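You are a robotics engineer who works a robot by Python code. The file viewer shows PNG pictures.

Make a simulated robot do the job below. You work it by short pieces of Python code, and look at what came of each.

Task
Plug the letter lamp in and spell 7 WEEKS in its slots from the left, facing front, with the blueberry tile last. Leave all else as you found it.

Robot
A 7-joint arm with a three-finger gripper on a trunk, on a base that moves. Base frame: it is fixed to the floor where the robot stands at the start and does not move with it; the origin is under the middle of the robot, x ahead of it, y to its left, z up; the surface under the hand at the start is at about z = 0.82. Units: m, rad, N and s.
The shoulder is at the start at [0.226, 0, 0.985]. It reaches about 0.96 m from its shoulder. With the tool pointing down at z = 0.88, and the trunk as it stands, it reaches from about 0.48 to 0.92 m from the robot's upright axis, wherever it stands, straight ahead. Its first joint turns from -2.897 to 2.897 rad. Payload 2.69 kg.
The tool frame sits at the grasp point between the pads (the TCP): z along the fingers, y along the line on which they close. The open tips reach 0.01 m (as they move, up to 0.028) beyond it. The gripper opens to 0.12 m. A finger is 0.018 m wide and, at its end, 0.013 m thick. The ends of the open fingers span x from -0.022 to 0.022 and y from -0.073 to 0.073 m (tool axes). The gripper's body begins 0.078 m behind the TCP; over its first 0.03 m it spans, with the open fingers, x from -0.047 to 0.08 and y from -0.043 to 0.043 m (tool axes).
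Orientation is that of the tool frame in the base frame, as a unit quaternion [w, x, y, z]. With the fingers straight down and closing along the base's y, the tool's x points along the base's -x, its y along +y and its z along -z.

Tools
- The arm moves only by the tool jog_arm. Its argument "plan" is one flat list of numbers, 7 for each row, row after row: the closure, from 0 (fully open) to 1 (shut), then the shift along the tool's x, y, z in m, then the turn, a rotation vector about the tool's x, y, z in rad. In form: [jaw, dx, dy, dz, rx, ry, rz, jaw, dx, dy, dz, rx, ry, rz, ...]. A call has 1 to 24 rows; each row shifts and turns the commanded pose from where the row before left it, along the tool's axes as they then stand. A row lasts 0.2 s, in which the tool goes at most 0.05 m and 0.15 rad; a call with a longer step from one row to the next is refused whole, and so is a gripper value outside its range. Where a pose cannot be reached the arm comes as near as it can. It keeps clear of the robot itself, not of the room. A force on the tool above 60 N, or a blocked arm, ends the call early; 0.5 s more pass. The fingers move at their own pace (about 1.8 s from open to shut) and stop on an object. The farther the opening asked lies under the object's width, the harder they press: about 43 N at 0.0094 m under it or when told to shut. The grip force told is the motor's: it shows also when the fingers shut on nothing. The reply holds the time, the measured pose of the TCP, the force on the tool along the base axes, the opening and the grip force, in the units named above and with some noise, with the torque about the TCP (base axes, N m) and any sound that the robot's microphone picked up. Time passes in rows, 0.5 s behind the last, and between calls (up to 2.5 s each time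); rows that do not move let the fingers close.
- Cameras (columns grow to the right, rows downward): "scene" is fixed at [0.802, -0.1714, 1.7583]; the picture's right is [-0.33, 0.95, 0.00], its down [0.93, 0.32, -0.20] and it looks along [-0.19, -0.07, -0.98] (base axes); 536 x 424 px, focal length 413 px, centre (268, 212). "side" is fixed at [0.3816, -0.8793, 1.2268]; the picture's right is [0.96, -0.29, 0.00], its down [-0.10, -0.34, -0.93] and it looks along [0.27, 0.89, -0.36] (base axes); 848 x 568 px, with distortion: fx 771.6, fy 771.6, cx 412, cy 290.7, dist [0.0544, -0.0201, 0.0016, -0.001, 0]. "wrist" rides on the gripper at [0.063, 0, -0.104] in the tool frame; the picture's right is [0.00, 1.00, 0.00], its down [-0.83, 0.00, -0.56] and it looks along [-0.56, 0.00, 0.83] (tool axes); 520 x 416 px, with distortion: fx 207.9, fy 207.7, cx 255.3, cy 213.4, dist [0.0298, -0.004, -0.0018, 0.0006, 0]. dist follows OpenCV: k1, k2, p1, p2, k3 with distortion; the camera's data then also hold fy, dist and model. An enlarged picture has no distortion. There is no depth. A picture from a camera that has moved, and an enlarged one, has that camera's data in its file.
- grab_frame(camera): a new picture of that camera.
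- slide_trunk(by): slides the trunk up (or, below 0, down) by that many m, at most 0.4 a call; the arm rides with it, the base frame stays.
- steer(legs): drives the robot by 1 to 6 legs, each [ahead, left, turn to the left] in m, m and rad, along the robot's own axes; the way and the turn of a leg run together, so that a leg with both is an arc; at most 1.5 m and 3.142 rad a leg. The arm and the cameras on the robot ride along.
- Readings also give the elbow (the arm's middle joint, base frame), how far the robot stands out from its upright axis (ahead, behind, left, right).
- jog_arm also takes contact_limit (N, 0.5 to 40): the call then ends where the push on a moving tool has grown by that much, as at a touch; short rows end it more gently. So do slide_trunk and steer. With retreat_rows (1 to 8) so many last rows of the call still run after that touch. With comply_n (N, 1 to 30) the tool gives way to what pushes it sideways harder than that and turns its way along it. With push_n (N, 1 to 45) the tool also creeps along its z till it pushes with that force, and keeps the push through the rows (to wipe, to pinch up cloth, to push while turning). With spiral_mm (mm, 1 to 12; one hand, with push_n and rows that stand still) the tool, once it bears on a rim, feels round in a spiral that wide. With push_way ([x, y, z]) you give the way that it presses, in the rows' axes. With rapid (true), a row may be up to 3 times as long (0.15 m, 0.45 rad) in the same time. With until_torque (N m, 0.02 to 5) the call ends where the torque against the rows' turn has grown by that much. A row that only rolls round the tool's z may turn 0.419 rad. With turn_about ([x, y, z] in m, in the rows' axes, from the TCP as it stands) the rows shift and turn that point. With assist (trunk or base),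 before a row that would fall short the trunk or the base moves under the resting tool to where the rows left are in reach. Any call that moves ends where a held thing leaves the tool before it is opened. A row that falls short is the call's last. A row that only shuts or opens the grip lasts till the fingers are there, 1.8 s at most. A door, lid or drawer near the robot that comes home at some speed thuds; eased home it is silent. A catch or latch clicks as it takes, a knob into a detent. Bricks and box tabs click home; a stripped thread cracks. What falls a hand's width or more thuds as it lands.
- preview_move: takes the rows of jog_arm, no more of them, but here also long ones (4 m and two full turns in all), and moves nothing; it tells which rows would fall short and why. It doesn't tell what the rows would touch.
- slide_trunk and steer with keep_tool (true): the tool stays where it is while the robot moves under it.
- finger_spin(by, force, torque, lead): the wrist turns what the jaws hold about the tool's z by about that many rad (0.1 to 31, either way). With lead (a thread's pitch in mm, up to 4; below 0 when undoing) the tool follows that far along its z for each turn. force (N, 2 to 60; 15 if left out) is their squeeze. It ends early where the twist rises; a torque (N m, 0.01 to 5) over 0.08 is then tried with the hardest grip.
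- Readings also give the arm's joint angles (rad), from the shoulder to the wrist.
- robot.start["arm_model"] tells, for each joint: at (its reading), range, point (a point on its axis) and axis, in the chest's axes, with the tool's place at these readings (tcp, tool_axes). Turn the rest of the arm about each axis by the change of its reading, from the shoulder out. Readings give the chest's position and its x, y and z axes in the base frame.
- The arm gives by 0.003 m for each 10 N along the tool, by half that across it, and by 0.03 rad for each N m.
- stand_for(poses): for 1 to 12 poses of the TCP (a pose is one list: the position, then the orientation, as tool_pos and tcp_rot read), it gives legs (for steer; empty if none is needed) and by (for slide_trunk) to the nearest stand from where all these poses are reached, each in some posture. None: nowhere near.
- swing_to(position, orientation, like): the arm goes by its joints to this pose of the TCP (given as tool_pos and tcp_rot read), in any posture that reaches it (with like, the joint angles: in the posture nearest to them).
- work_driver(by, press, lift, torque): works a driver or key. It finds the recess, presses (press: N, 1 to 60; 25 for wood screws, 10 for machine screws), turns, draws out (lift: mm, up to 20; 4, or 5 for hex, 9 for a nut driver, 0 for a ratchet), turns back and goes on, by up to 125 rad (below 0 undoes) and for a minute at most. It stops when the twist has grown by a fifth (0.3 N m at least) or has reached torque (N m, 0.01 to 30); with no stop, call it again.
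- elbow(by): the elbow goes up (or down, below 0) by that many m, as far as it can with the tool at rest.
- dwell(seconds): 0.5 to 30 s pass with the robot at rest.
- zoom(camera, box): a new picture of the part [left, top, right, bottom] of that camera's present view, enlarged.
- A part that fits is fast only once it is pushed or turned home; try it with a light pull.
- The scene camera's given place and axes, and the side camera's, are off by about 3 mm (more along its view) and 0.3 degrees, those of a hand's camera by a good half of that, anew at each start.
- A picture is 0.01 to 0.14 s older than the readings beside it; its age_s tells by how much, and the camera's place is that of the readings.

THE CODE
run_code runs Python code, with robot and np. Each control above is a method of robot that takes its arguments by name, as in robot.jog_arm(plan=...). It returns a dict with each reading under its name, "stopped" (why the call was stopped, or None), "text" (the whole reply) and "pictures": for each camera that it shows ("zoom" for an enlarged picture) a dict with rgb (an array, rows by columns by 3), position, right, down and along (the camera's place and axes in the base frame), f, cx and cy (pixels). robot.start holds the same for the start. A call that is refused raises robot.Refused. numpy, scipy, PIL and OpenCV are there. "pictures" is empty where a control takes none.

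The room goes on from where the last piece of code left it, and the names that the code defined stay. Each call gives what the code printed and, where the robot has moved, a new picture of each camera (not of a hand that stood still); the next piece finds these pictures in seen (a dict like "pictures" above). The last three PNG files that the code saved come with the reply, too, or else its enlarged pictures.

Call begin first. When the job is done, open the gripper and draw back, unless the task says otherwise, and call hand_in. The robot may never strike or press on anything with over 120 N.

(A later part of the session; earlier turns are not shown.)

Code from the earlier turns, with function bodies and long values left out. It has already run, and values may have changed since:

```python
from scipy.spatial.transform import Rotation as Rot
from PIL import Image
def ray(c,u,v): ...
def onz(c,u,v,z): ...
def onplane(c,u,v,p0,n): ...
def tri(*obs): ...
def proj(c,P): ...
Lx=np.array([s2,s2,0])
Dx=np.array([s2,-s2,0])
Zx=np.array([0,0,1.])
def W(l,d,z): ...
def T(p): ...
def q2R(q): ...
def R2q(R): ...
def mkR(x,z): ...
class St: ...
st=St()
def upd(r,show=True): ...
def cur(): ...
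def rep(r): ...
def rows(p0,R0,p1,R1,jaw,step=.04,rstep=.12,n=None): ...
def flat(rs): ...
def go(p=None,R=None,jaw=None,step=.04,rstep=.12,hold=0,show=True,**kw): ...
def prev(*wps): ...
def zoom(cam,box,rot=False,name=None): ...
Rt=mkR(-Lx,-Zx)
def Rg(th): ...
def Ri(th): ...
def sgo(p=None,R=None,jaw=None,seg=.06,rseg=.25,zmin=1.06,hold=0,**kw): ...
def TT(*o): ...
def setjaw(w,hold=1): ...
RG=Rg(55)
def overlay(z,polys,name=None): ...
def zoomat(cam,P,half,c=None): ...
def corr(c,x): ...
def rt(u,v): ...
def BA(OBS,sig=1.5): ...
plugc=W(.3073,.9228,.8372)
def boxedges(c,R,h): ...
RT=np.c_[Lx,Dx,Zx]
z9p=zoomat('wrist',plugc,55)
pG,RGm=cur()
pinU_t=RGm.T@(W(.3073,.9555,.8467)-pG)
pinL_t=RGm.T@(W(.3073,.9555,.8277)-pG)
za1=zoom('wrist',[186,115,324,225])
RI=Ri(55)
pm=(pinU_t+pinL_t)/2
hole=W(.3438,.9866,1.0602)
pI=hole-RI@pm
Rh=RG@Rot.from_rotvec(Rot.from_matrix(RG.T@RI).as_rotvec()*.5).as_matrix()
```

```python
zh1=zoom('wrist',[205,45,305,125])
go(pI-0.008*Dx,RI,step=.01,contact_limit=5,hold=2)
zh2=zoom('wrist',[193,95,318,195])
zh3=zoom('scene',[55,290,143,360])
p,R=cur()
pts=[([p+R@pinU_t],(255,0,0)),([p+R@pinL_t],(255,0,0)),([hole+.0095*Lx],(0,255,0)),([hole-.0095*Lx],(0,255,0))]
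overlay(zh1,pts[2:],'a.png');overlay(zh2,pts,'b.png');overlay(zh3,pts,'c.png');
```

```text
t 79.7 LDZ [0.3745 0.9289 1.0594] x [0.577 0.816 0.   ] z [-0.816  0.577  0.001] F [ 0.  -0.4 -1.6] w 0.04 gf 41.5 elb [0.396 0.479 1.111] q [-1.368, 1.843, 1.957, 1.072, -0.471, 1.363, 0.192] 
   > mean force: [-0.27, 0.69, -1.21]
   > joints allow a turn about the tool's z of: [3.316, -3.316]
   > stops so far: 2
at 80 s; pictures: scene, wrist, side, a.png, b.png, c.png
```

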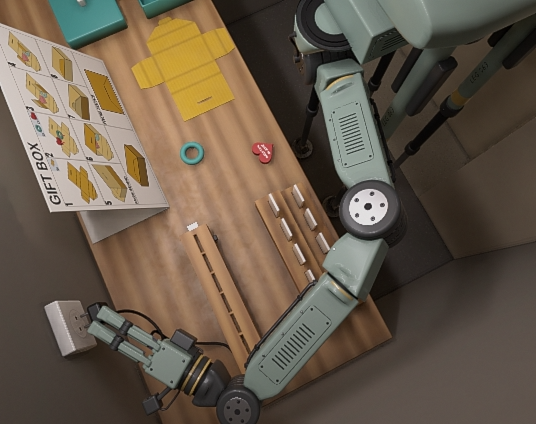

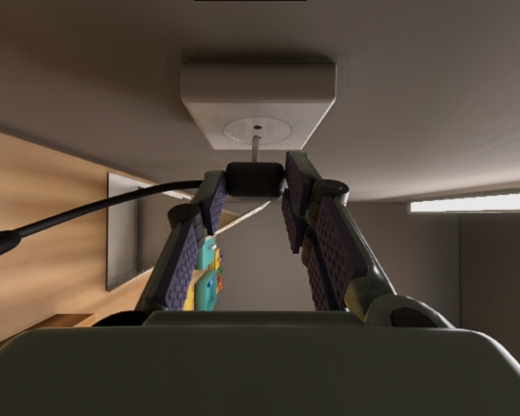

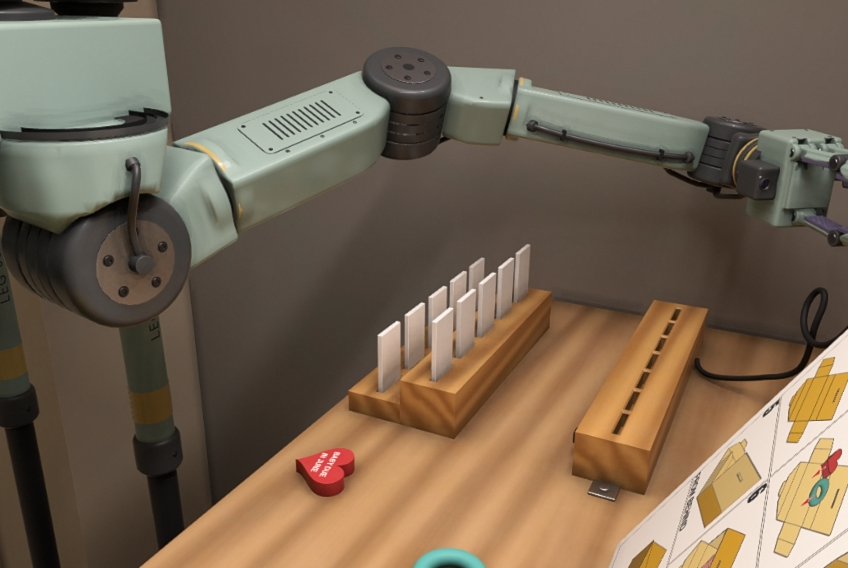

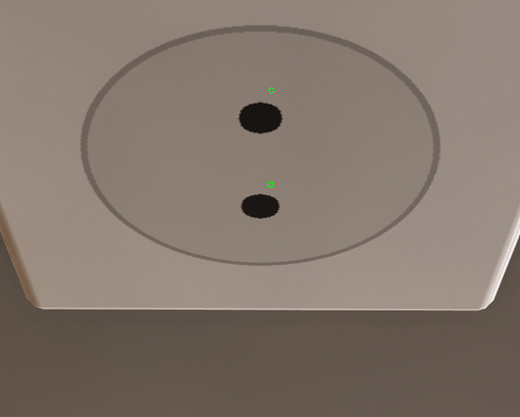

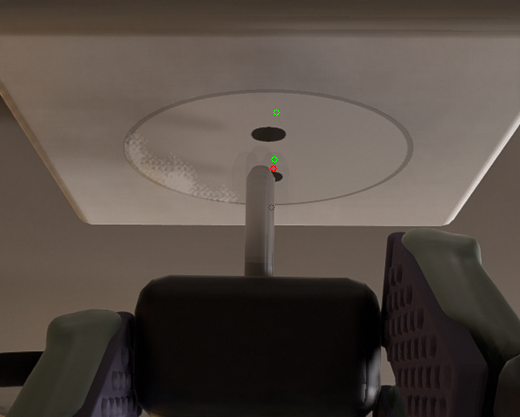

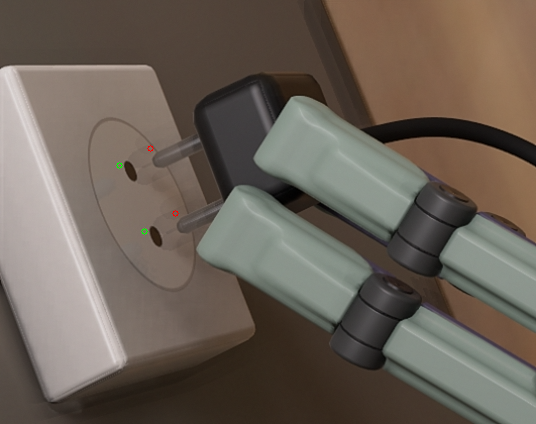

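```python
def J(c,P): return np.array([(proj(c,P+1e-3*a)-proj(c,P))/1e-3 for a in (Lx,Dx,Zx)]).T
P=hole+.0095*Lx
J3=J(zh3,P);J2=J(zh2,P);print(J3,J2)
A=np.vstack([J3,J2]);b=np.array([156-180,237-228,268.5-260,134-168])
print(np.linalg.lstsq(A,b,rcond=None))
for c,(pp,RR) in [(zh2,(p,R)),(z9p,(pG,RGm))]:
    print('cam in tool',RR.T@(c['position']-pp),RR.T@c['right'],RR.T@c['along'])
for i in range(4):
    r=robot.dwell(seconds=.5);c=robot.grab_frame(camera='wrist')['pictures']['wrist'];print(T(r['tool_pos']),r['tcp_rot'],T(c['position']),c['along'])
```

```text
[[ 1314.2963 -3494.6551 -1669.8055]
 [ 3463.8411  1686.7903   261.7139]] [[  133.5529    32.2173  6007.1189]
 [-2779.0308 -5944.7783    42.4495]]
(array([-0.0005,  0.006 ,  0.0014]), array([0.0856]), np.int32(3), array([7759.7354, 6163.0503, 3551.4874]))
cam in tool [ 0.0633 -0.0019 -0.1044] [0.0067 1.     0.0022] [-0.5585  0.0018  0.8295]
cam in tool [ 0.062   0.0004 -0.1029] [0.0056 1.     0.0007] [-0.5563  0.0025  0.831 ]
[0.3744 0.9288 1.0595] [0.705, 0.704, -0.06, -0.06] [0.4962 0.9202 1.0576] [-0.6906 -0.7232  0.0026]
[0.3744 0.9288 1.0595] [0.705, 0.704, -0.06, -0.06] [0.4962 0.9202 1.0576] [-0.6907 -0.7231  0.0025]
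[0.3744 0.9288 1.0595] [0.705, 0.704, -0.06, -0.06] [0.4962 0.9202 1.0575] [-0.6907 -0.7231  0.0026]
[0.3744 0.9288 1.0595] [0.705, 0.704, -0.06, -0.06] [0.4962 0.9202 1.0575] [-0.6907 -0.7231  0.0026]
at 82 s; pictures: scene, wrist, side
```

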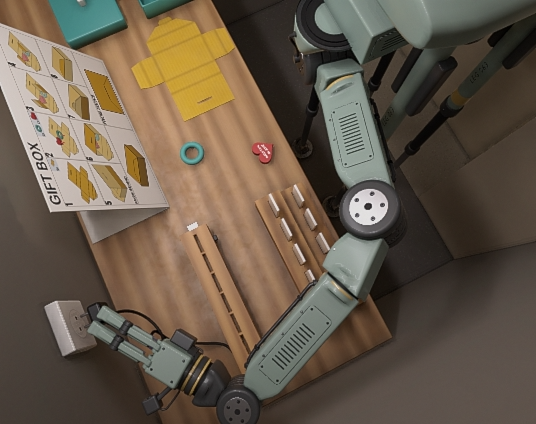

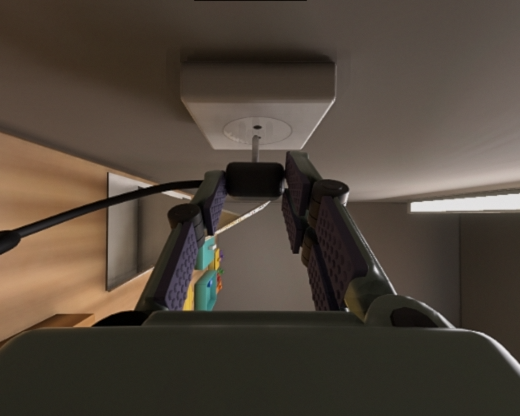

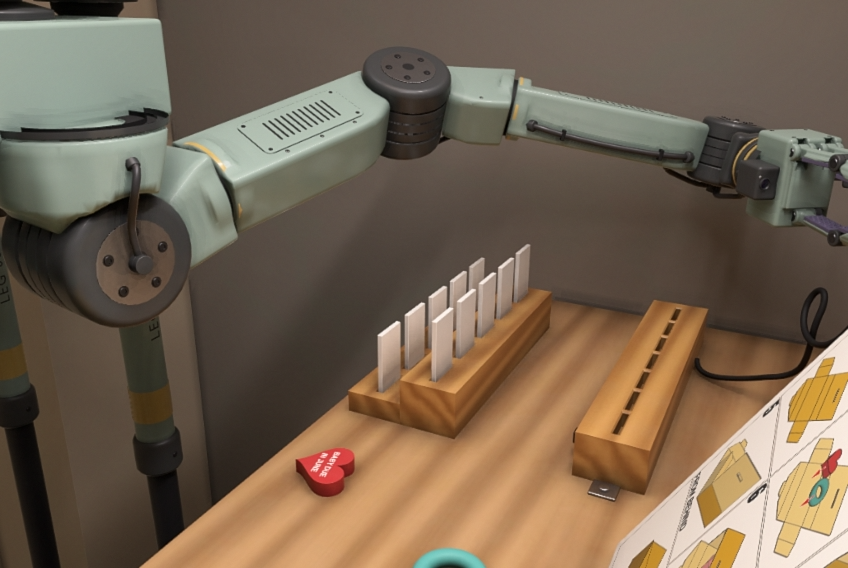

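```python
def rel(dl=0,dd=0,dz=0,R=None,step=.01,hold=0,show=True,**kw):
    R=cur()[1] if R is None else R
    d=R.T@W(dl,dd,dz);n=max(1,int(np.ceil(np.linalg.norm(d)/step)))
    rs=[[st.jaw,*(d/n),0,0,0]]*n+[[st.jaw,0,0,0,0,0,0]]*hold
    return upd(robot.jog_arm(plan=flat(rs),**kw),show)
rel(-.0005,.004,.0014,hold=1)
za=zoom('wrist',[193,95,318,195]);zb=zoom('scene',[55,290,143,360])
rel(0,.007,0,step=.001,contact_limit=8,hold=2)
zc_=zoom('wrist',[193,95,318,195]);zd=zoom('scene',[55,290,143,360])
Image.fromarray(np.hstack([za['rgb'],zc_['rgb']])).save('a.png');Image.fromarray(np.hstack([zb['rgb'],zd['rgb']])).save('b.png')
```

```text
t 82.2 LDZ [0.3737 0.9327 1.0604] x [ 0.575  0.818 -0.   ] z [-0.818  0.575 -0.001] F [ 0.6  0.6 -2.1] w 0.04 gf 42.0 elb [0.4   0.482 1.111] q [-1.356, 1.843, 1.955, 1.056, -0.469, 1.363, 0.185] 
   > joints allow a turn about the tool's z of: [3.316, -3.316]
   > stops so far: 2
t 84.3 LDZ [0.3738 0.9412 1.0602] x [ 0.575  0.818 -0.003] z [-0.818  0.575 -0.004] F [ 0.8 -1.5 -3.4] w 0.04 gf 41.6 elb [0.395 0.49  1.115] q [-1.326, 1.859, 1.991, 1.023, -0.504, 1.381, 0.188] 
   > mean force: [-1.16, 1.6, -2.99]
   > joints allow a turn about the tool's z of: [3.316, -3.316]
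   > stops so far: 2
at 84 s; pictures: scene, wrist, side, a.png, b.png
```

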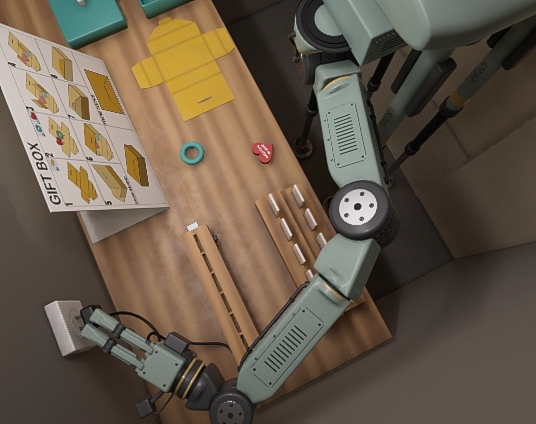

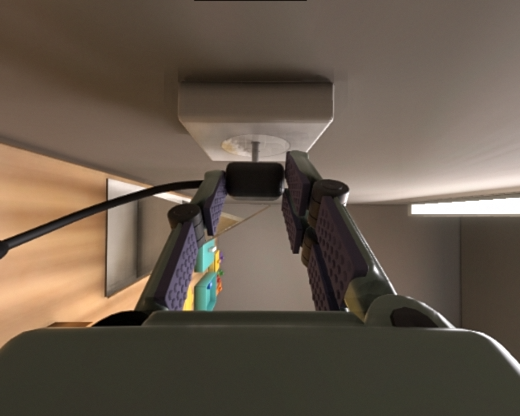

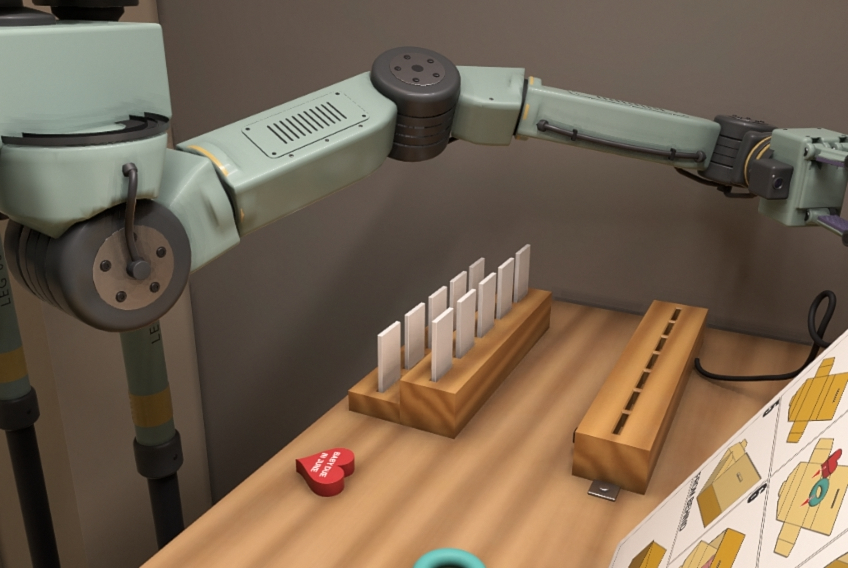

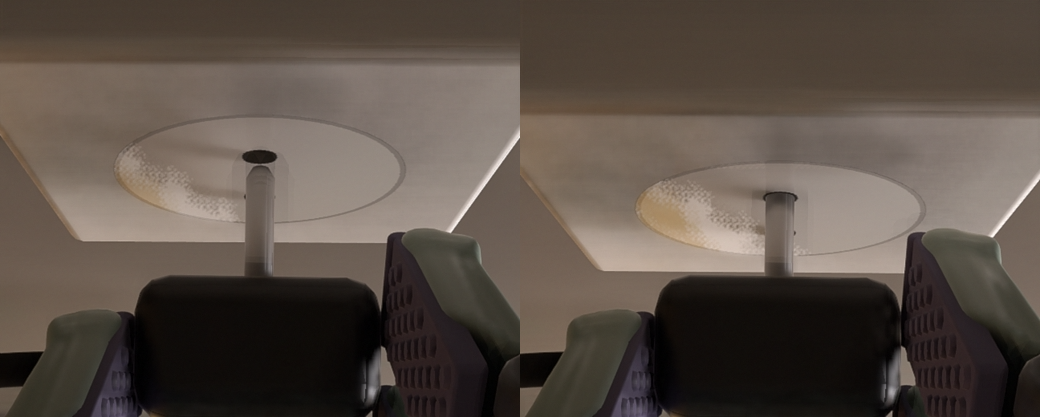

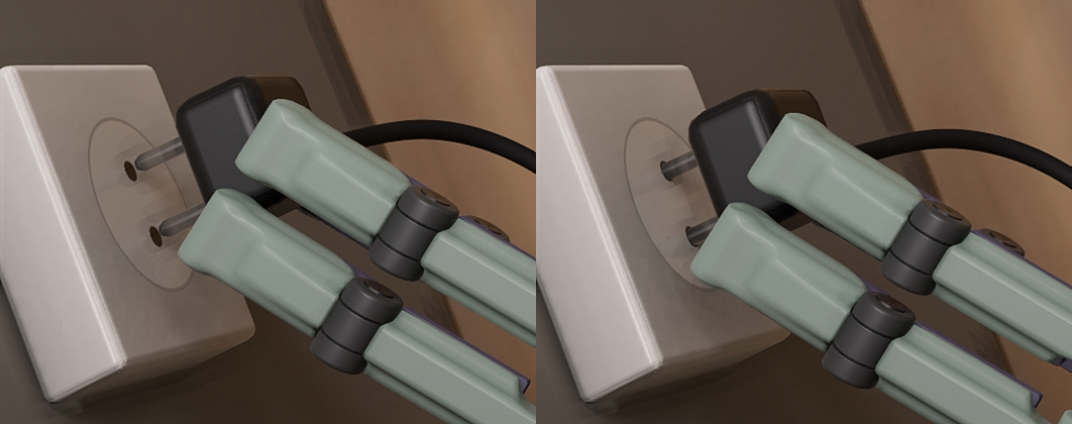

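```python
def plugpics():
    a=zoom('wrist',[193,95,318,195]);b=zoom('scene',[55,290,143,360])
    Image.fromarray(np.hstack([a['rgb'],b['rgb'][:416]])).save('a.png')
rel(0,.004,-.0003,step=.001,contact_limit=20,hold=2)
rel(0,.003,0,step=.001,contact_limit=18,hold=2)
plugpics()
```

```text
t 85.9 LDZ [0.3763 0.9417 1.0601] x [ 0.57   0.821 -0.001] z [-0.821  0.57  -0.006] F [ 0.6 -7.4 -2.2] w 0.04 gf 41.8 elb [0.396 0.498 1.11 ] q [-1.312, 1.852, 1.991, 1.002, -0.499, 1.393, 0.183] 
   > mean force: [-4.22, 5.23, -2.56]
   > joints allow a turn about the tool's z of: [3.316, -3.316]
   > stops so far: 2
t 87.3 LDZ [0.3751 0.9458 1.0598] x [ 0.57   0.821 -0.003] z [-0.821  0.57  -0.001] F [ 1.6 -5.8 -2.2] w 0.04 gf 41.0 elb [0.391 0.501 1.108] q [-1.304, 1.848, 1.991, 0.99, -0.497, 1.393, 0.18] 
   > mean force: [-3.62, 4.82, -2.32]
   > joints allow a turn about the tool's z of: [3.316, -3.316]
   > stops so far: 2
Traceback (most recent call last):
  File "code27", line 7, in <module>
    plugpics()
    ~~~~~~~~^^
  File "code27", line 4, in plugpics
    Image.fromarray(np.hstack([a['rgb'],b['rgb'][:416]])).save('a.png')
                    ~~~~~~~~~^^^^^^^^^^^^^^^^^^^^^^^^^^^
ValueError: all the input array dimensions except for the concatenation axis must match exactly, but along dimension 0, the array at index 0 has size 417 and the array at index 1 has size 416
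at 87 s; pictures: scene, wrist, side, 137_zoom.png, 138_zoom.png
```

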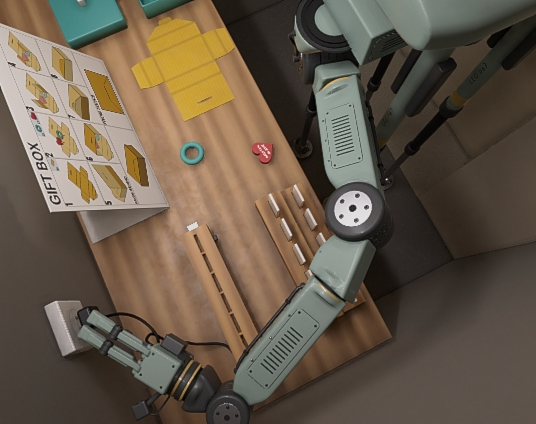

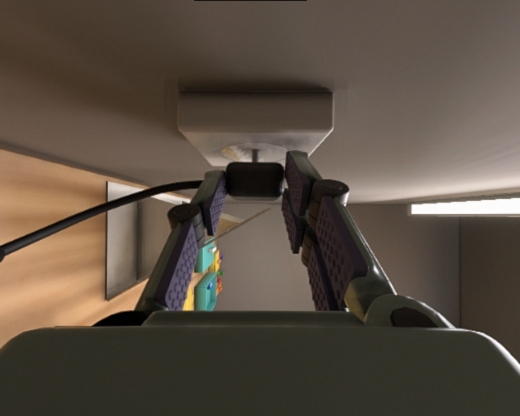

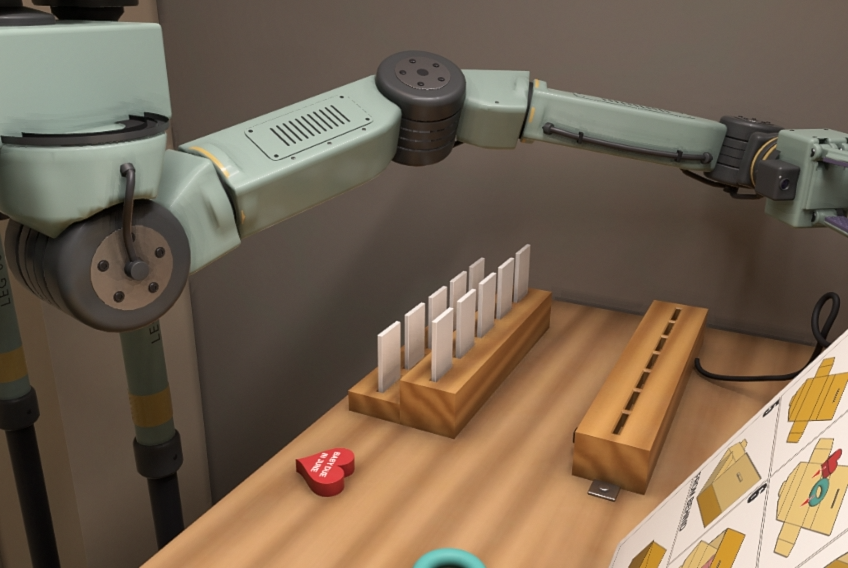

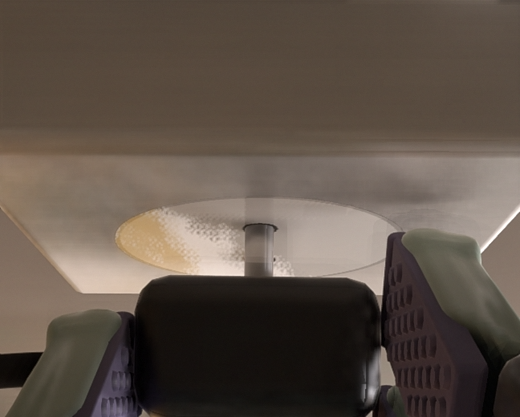

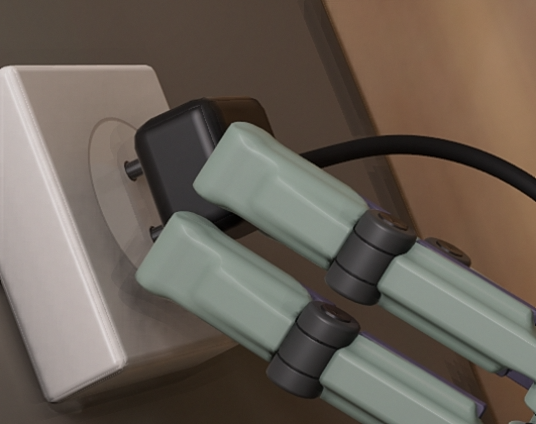

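```python
def hst(ims,name):
    h=min(i.shape[0] for i in ims);Image.fromarray(np.hstack([i[:h] for i in ims])).save(name)
def plugpics():
    a=zoom('wrist',[193,95,318,195]);b=zoom('scene',[55,290,143,360]);hst([a['rgb'],b['rgb']],'a.png')
rel(0,.0015,0,step=.001,contact_limit=8,hold=1)
rel(0,-.001,0,step=.001)
rep(setjaw(.058))
rel(.008,-.02,0,step=.005,contact_limit=6)
rel(.012,-.03,0,step=.01)
plugpics()
```

```text
t 88.1 LDZ [0.3758 0.9463 1.0599] x [ 0.57   0.821 -0.003] z [-0.821  0.57  -0.001] F [-0.4 -6.  -2.5] w 0.04 gf 41.7 elb [0.39 0.5  1.11] q [-1.3, 1.847, 1.991, 0.984, -0.497, 1.393, 0.178] 
   > joints allow a turn about the tool's z of: [3.316, -3.316]
   > stops so far: 2
t 88.7 LDZ [0.3755 0.9462 1.0599] x [ 0.572  0.821 -0.002] z [-0.821  0.572 -0.001] F [-0.4 -2.2 -1.9] w 0.04 gf 41.7 elb [0.391 0.5   1.111] q [-1.304, 1.847, 1.99, 0.99, -0.499, 1.389, 0.18] 
   > joints allow a turn about the tool's z of: [3.316, -3.316]
   > stops so far: 2
t 89.7 LDZ [0.3742 0.9484 1.059 ] x [ 0.574  0.819 -0.002] z [-0.819  0.574 -0.001] F [-0.1 -0.4 -0.1] w 0.0581 gf 0.1 elb [0.393 0.498 1.108] q [-1.302, 1.847, 1.99, 0.99, -0.499, 1.388, 0.18] 
   > mean force: [-0.4, 0.84, -0.75]
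   > joints allow a turn about the tool's z of: [3.316, -3.316]
   > stops so far: 2
t 91.2 LDZ [0.382  0.9277 1.0601] x [ 0.574  0.819 -0.002] z [-0.819  0.574 -0.001] F [ 0.8 -0.4  0.2] w 0.0581 gf 0.0 elb [0.398 0.481 1.112] q [-1.356, 1.855, 1.979, 1.035, -0.49, 1.396, 0.187] 
   > joints allow a turn about the tool's z of: [3.316, -3.316]
   > stops so far: 2
t 92.4 LDZ [0.3936 0.8974 1.0588] x [0.574 0.819 0.001] z [-0.819  0.574 -0.002] F [ 0.2  0.1 -0.2] w 0.0581 gf 0.0 elb [0.402 0.453 1.113] q [-1.433, 1.864, 1.965, 1.096, -0.478, 1.414, 0.197] 
   > joints allow a turn about the tool's z of: [3.316, -3.316]
   > stops so far: 2
at 92 s; pictures: scene, wrist, side, a.png
```

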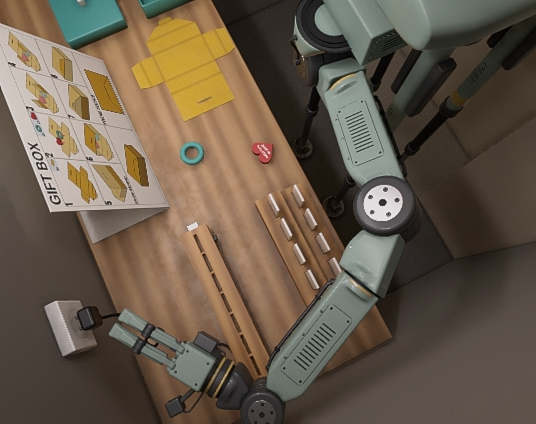

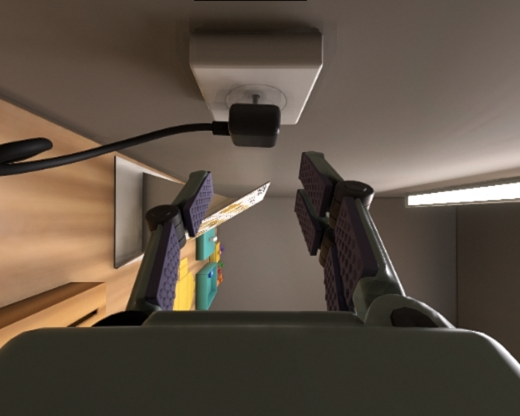

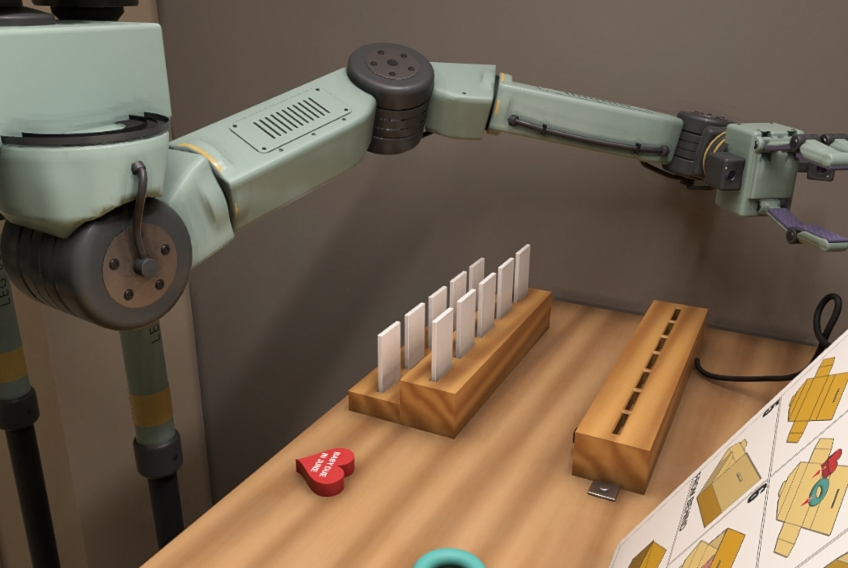

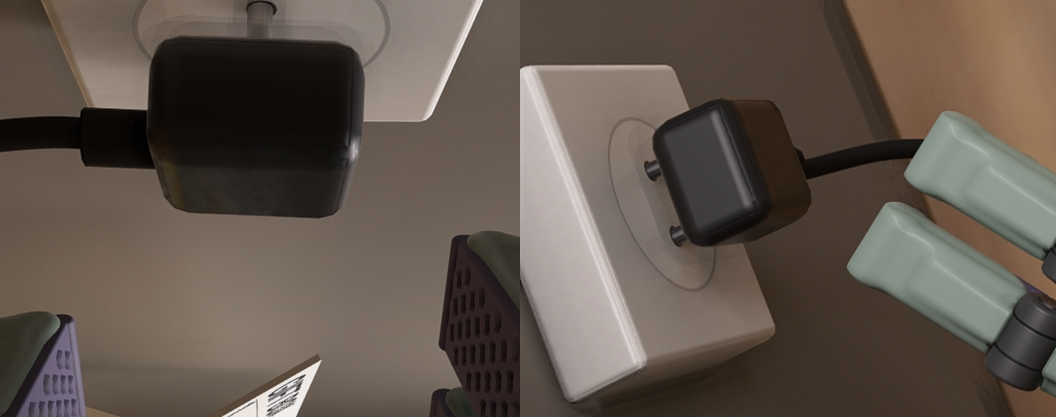

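```python
setjaw(.003)
R0_=Ri(0)
sgo(W(.343,.90,1.060),R0_,zmin=1.08,step=.02,rstep=.1,rseg=.2,hold=1)
rel(0,.018,0,step=.005,contact_limit=4,hold=1)
a=zoom('wrist',[193,95,318,195]);b=zoom('scene',[55,290,143,360]);hst([a['rgb'],b['rgb']],'a.png')
```

```text
t 101.6 LDZ [0.3453 0.8992 1.0609] x [ 1.     0.002 -0.001] z [-0.002  1.    -0.005] F [ 0.   0.6 -0.2] w 0.0027 gf 0.0 elb [0.401 0.313 1.127] q [-1.855, 1.878, 1.623, 2.149, 0.436, -0.321, -0.698] 
   > stops so far: 2
   lowest elbow 0.9393
t 102.8 LDZ [0.3449 0.9176 1.06  ] x [1.    0.002 0.   ] z [-0.002  1.    -0.008] F [-0.7 -0.4 -0.4] w 0.0027 gf 0.0 elb [0.404 0.331 1.129] q [-1.799, 1.883, 1.635, 2.105, 0.419, -0.33, -0.688] 
   > joints allow a turn about the tool's z of: [0.349, -4.712]
   > stops so far: 2
at 103 s; pictures: scene, wrist, side, a.png
```

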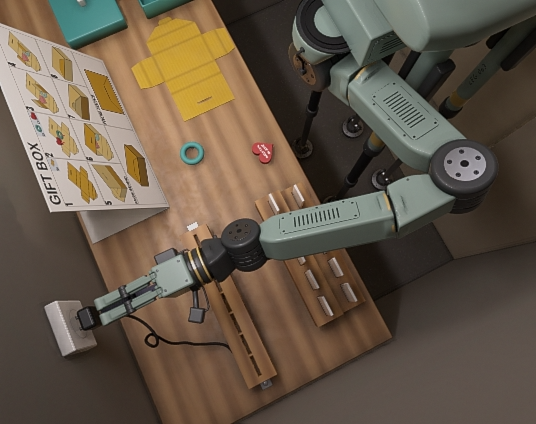

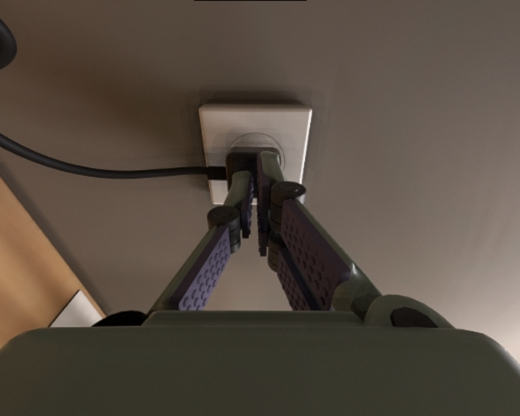

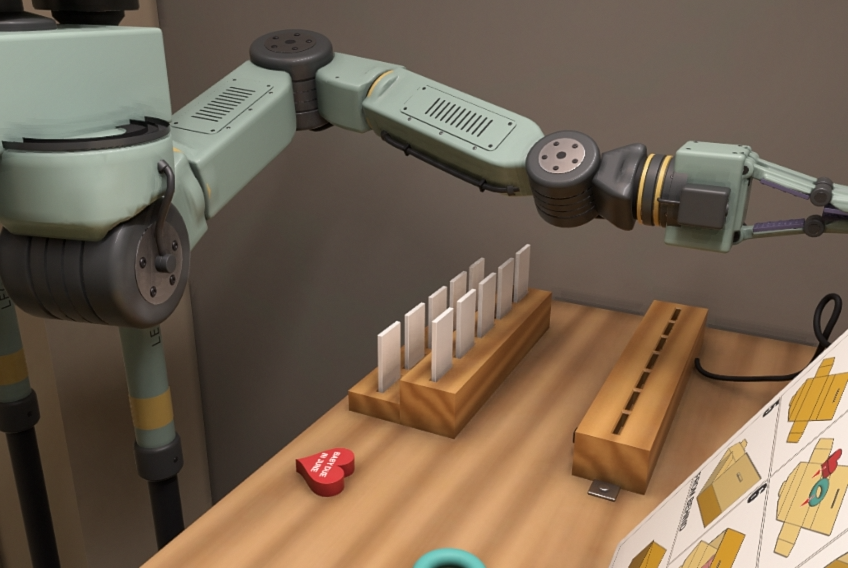

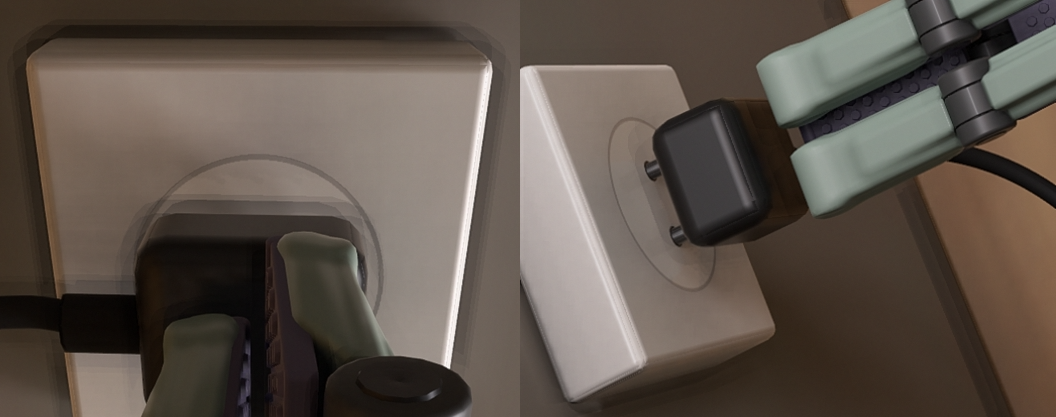

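```python
rel(-.001,.006,0,step=.002,contact_limit=10)
for i in range(6):
    r=rel(0,.004,0,step=.001,contact_limit=15,hold=2)
    if r['stopped'] or T(r['wrist_force'])[1]<-20: break
a=zoom('wrist',[193,95,318,195]);b=zoom('scene',[55,290,143,360]);hst([a['rgb'],b['rgb']],'a.png')
```

```text
t 103.9 LDZ [0.3449 0.9242 1.0605] x [1.    0.002 0.   ] z [-0.002  1.    -0.008] F [ 0.1  0.4 -0.1] w 0.0027 gf 0.1 elb [0.404 0.338 1.127] q [-1.784, 1.885, 1.641, 2.094, 0.414, -0.333, -0.686] 
   > joints allow a turn about the tool's z of: [0.349, -4.712]
   > stops so far: 2
t 105.2 LDZ [0.3441 0.9248 1.0603] x [ 1.     0.002 -0.002] z [-0.002  1.    -0.002] F [-1.3 -5.   1.1] w 0.0027 gf 0.0 elb [0.408 0.341 1.128] q [-1.777, 1.881, 1.642, 2.089, 0.414, -0.335, -0.684] 
   > mean force: [-4.4, 3.45, 1.02]
   > joints allow a turn about the tool's z of: [0.175, -4.712]
   > stops so far: 2
t 106.6 LDZ [0.3444 0.9279 1.0621] x [ 1.    -0.     0.001] z [0.    1.    0.001] F [ -1.8 -10.2   3.4] w 0.0001 gf 1.9 elb [0.405 0.343 1.128] q [-1.768, 1.878, 1.642, 2.08, 0.415, -0.335, -0.682] 
   > mean force: [-8.09, 6.38, 3.41]
   > joints allow a turn about the tool's z of: [0.349, -4.712]
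   > stops so far: 2
t 108.2 LDZ [0.3443 0.9291 1.0628] x [1.    0.002 0.001] z [-0.002  1.    -0.001] F [ -0.4 -17.    2.4] w 0.0001 gf 9.4 elb [0.404 0.346 1.128] q [-1.763, 1.881, 1.642, 2.075, 0.41, -0.335, -0.682] 
   > mean force: [-13.1, 11.94, 2.67]
   > joints allow a turn about the tool's z of: [0.175, -4.712]
   > stops so far: 2
t 109.6 LDZ [0.3443 0.9326 1.0625] x [ 1.    -0.     0.001] z [0.    1.    0.001] F [ -1.1 -16.5   4.4] w 0.0001 gf 9.0 elb [0.406 0.351 1.128] q [-1.751, 1.88, 1.646, 2.065, 0.408, -0.339, -0.679] 
   > mean force: [-12.82, 11.75, 3.82]
   > joints allow a turn about the tool's z of: [0.349, -4.712]
   > heard: snap
   > stops so far: 2
t 111.2 LDZ [0.3437 0.9346 1.063 ] x [ 1.    -0.001  0.   ] z [0.001 1.    0.   ] F [ -2.2 -23.7   3.5] w 0.0001 gf 9.7 elb [0.408 0.35  1.13 ] q [-1.745, 1.894, 1.653, 2.065, 0.422, -0.346, -0.703] 
   > mean force: [-18.56, 16.03, 3.7]
   > joints allow a turn about the tool's z of: [0.175, -4.712]
   > stops so far: 2
at 111 s; pictures: scene, wrist, side, a.png
```

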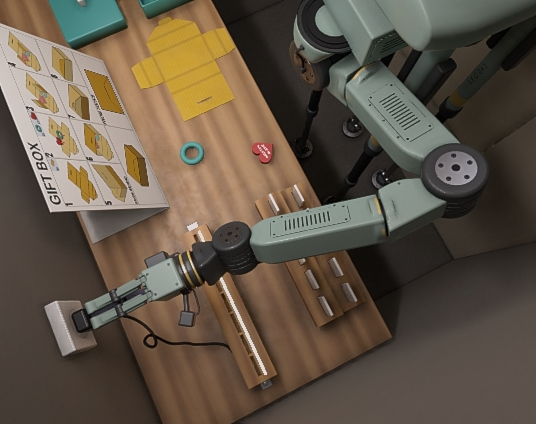

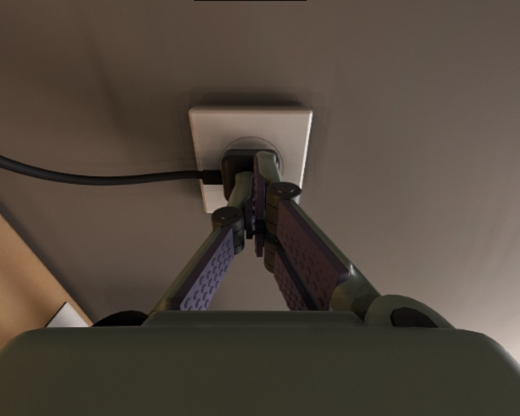

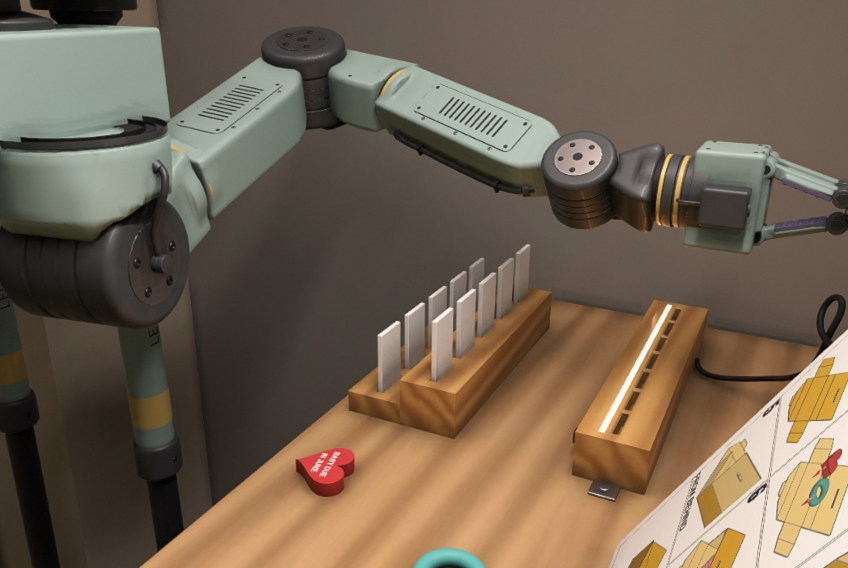

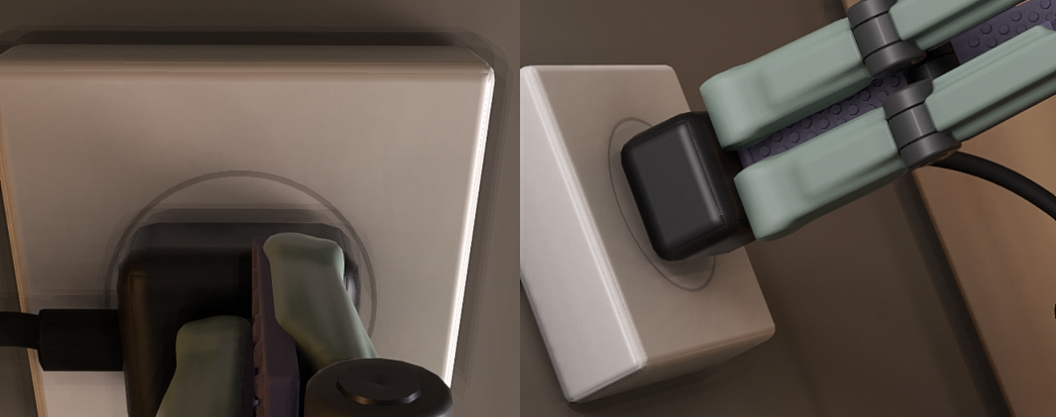

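```python
rel(0,-.02,0,step=.005)
sgo(W(.34,.88,1.09),R0_,zmin=1.08,step=.02)
zplug=zoom('scene',[55,290,143,360])
sgo(W(.33,.84,1.06),Rg(55),zmin=1.09,step=.02,rstep=.1,rseg=.15)
setjaw(.028)
sgo(W(.33,.72,1.03),Rt,zmin=1.09,step=.03,rstep=.12,rseg=.3,hold=2)
```

```text
t 112.6 LDZ [0.3432 0.9322 1.0605] x [ 1.     0.002 -0.001] z [-0.002  1.    -0.005] F [-0.6 -0.6  0.1] w 0.0025 gf 0.1 elb [0.402 0.347 1.131] q [-1.758, 1.89, 1.651, 2.073, 0.419, -0.339, -0.698] STOP:stopped in row 5: the held thing left the tool; the commanded pose is now the measured one
   > joints allow a turn about the tool's z of: [0.349, -4.712]
   > stops so far: 2
   > stopped in row 5: the held thing left the tool; the commanded pose is now the measured one
t 114.3 LDZ [0.3379 0.881  1.089 ] x [1.    0.002 0.001] z [-0.002  1.     0.005] F [-0.1  0.3  0.6] w 0.0025 gf 0.0 elb [0.391 0.291 1.144] q [-1.927, 1.927, 1.552, 2.197, 0.386, -0.305, -0.709] 
   > joints allow a turn about the tool's z of: [0.0, -4.538]
   > stops so far: 2
   lowest elbow 1.1418
t 127.7 LDZ [0.329  0.8401 1.0606] x [-0.002  0.818  0.575] z [ 0.007  0.575 -0.818] F [ 0.3 -0.4  0.6] w 0.0025 gf 0.0 elb [0.405 0.37  1.137] q [-1.681, 1.868, 1.152, 1.88, -1.803, -1.276, 2.824] 
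   > joints allow a turn about the tool's z of: [0.175, -1.222]
   > stops so far: 2
   lowest elbow 1.0857
t 134.7 LDZ [0.3297 0.8247 1.0576] x [-0.188  0.832  0.522] z [-0.053  0.522 -0.851] F [-0.1 -0.1  0.4] w 0.0285 gf 0.0 elb [0.419 0.424 1.04 ] q [-1.518, 1.548, 0.922, 1.868, -1.609, -1.66, 3.007] 
   > out of reach, approached as far as the arm can: row 1
   > stops so far: 2
   lowest elbow 1.0263
at 135 s; pictures: scene, wrist, side, 172_zoom.png
```

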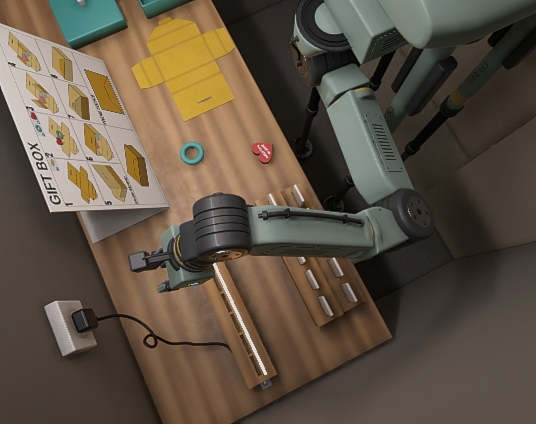

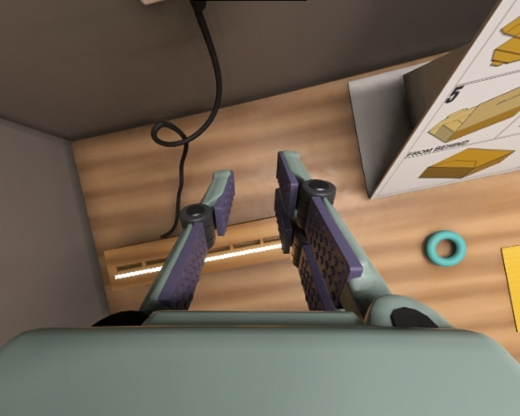

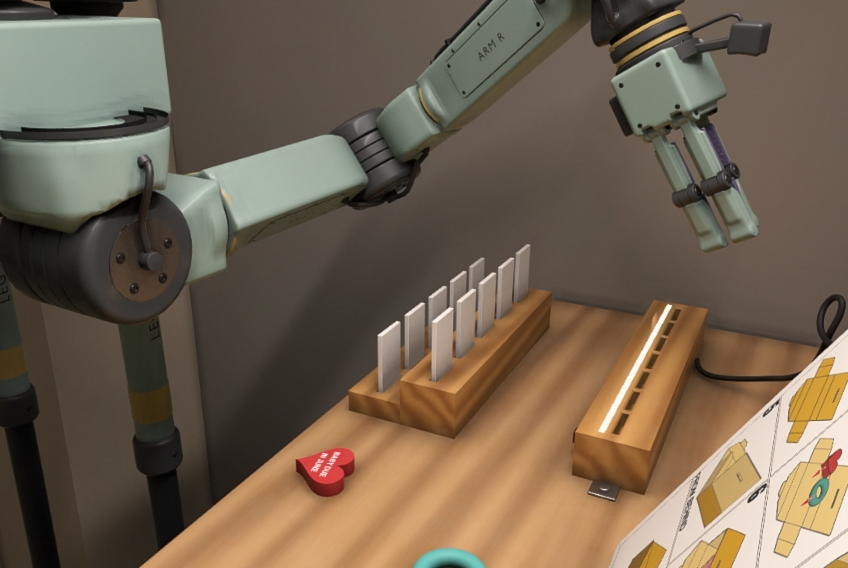

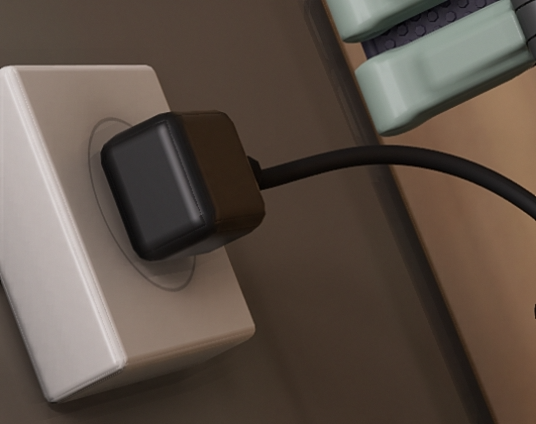

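```python
def Rd(ang): # tool down, x at angle from +L toward +D (deg)
    a=np.radians(ang);return mkR(np.cos(a)*Lx+np.sin(a)*Dx,-Zx)
p,R=cur()
go(p,R@Rot.from_rotvec([0,0,-.9]).as_matrix())
upd(robot.elbow(by=.08))
sgo(W(.33,.76,1.03),Rd(0),zmin=1.09,rseg=.25)
sgo(W(.33,.72,1.02),Rd(-90),zmin=1.09,rseg=.5)
sgo(W(.33,.72,1.02),Rd(-179.99),zmin=1.09,rseg=.5,hold=2)
```

```text
t 136.9 LDZ [0.3297 0.8247 1.0572] x [0.654 0.664 0.363] z [-0.057  0.522 -0.851] F [-0.1  1.  -0.8] w 0.0285 gf 0.0 elb [0.422 0.416 1.05 ] q [-1.534, 1.559, 0.942, 1.869, -1.625, -1.635, 2.11] 
   > joints allow a turn about the tool's z of: [0.873, -5.061]
   > stops so far: 2
t 138.0 LDZ [0.329  0.8244 1.0555] x [0.652 0.666 0.362] z [-0.056  0.518 -0.854] F [ 0.4  0.6 -0.1] w 0.0285 gf 0.1 elb [0.409 0.373 1.122] q [-1.663, 1.785, 1.119, 1.864, -1.822, -1.388, 2.15] 
   > stops so far: 2
t 142.1 LDZ [0.3297 0.7606 1.0294] x [ 1.     0.001 -0.001] z [-0.001  0.002 -1.   ] F [-0.9  0.6 -1. ] w 0.0285 gf 0.0 elb [0.392 0.419 1.168] q [-1.552, 1.943, 1.26, 1.724, -1.998, -1.796, 1.3] 
   > joints allow a turn about the tool's z of: [1.745, -0.175]
   > stops so far: 2
   lowest elbow 1.1439
t 147.2 LDZ [0.3294 0.7198 1.0204] x [ 0.    -1.    -0.006] z [ 0.002  0.006 -1.   ] F [0.7 0.6 0.2] w 0.0285 gf 0.0 elb [0.394 0.375 1.166] q [-1.676, 1.944, 1.23, 1.848, -2.03, -1.768, -0.278] 
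   > joints allow a turn about the tool's z of: [3.316, 0.0]
   > stops so far: 2
   lowest elbow 1.1648
t 152.2 LDZ [0.3297 0.7197 1.0206] x [-1.    -0.001  0.003] z [-0.003  0.001 -1.   ] F [-0.4 -1.1  0. ] w 0.0285 gf 0.0 elb [0.399 0.374 1.171] q [-1.677, 1.946, 1.237, 1.848, -2.033, -1.761, -1.843] 
   > mean force: [0.1, -0.18, -0.29]
   > joints allow a turn about the tool's z of: [4.887, 0.0]
   > stops so far: 2
   lowest elbow 1.1708
at 152 s; pictures: scene, wrist, side
```

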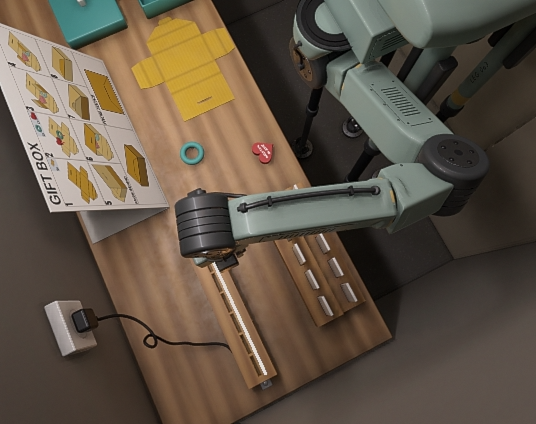

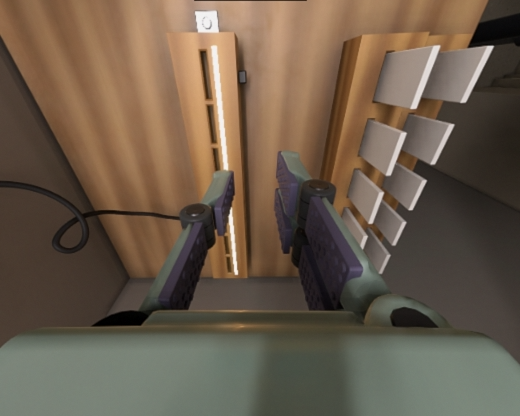

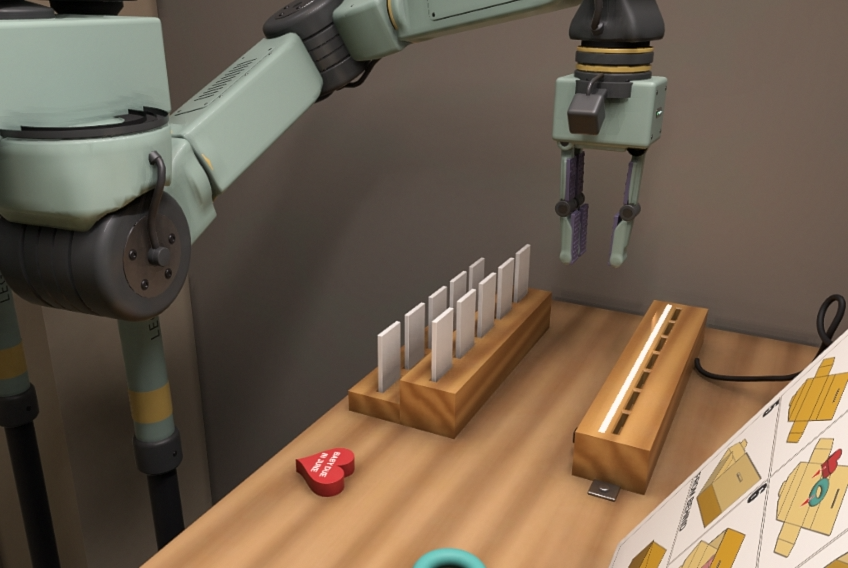

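```python
setjaw(.09)
go(W(.31,.775,.955),Rt,hold=2)
A1=zoom('wrist',[180,40,330,160]);A2=zoom('wrist',[180,150,330,270])
go(W(.50,.77,.955),Rt,hold=2)
A3=zoom('wrist',[180,20,330,140]);A4=zoom('wrist',[180,120,330,240])
hst([A1['rgb'],A2['rgb']],'a.png');hst([A3['rgb'],A4['rgb']],'b.png')
```

```text
t 154.8 LDZ [0.3095 0.7749 0.9535] x [-1.     0.    -0.002] z [ 0.002  0.001 -1.   ] F [ 0.9 -0.6  0.7] w 0.0903 gf 0.0 elb [0.404 0.428 1.146] q [-1.52, 1.894, 1.391, 1.831, -1.927, -1.655, -1.918] 
   > mean force: [0.34, -0.66, -1.59]
   > joints allow a turn about the tool's z of: [4.887, -0.524]
   > stops so far: 2
t 157.0 LDZ [0.5006 0.7708 0.9559] x [-1.     0.    -0.002] z [ 0.002  0.001 -1.   ] F [-0.4  0.3 -0.1] w 0.0903 gf 0.0 elb [0.407 0.428 1.124] q [-1.52, 1.838, 1.47, 1.326, -1.806, -1.73, -1.401] 
   > mean force: [0.05, 0.34, 0.08]
   > joints allow a turn about the tool's z of: [4.363, -1.571]
   > stops so far: 2
at 157 s; pictures: scene, wrist, side, a.png, b.png
```

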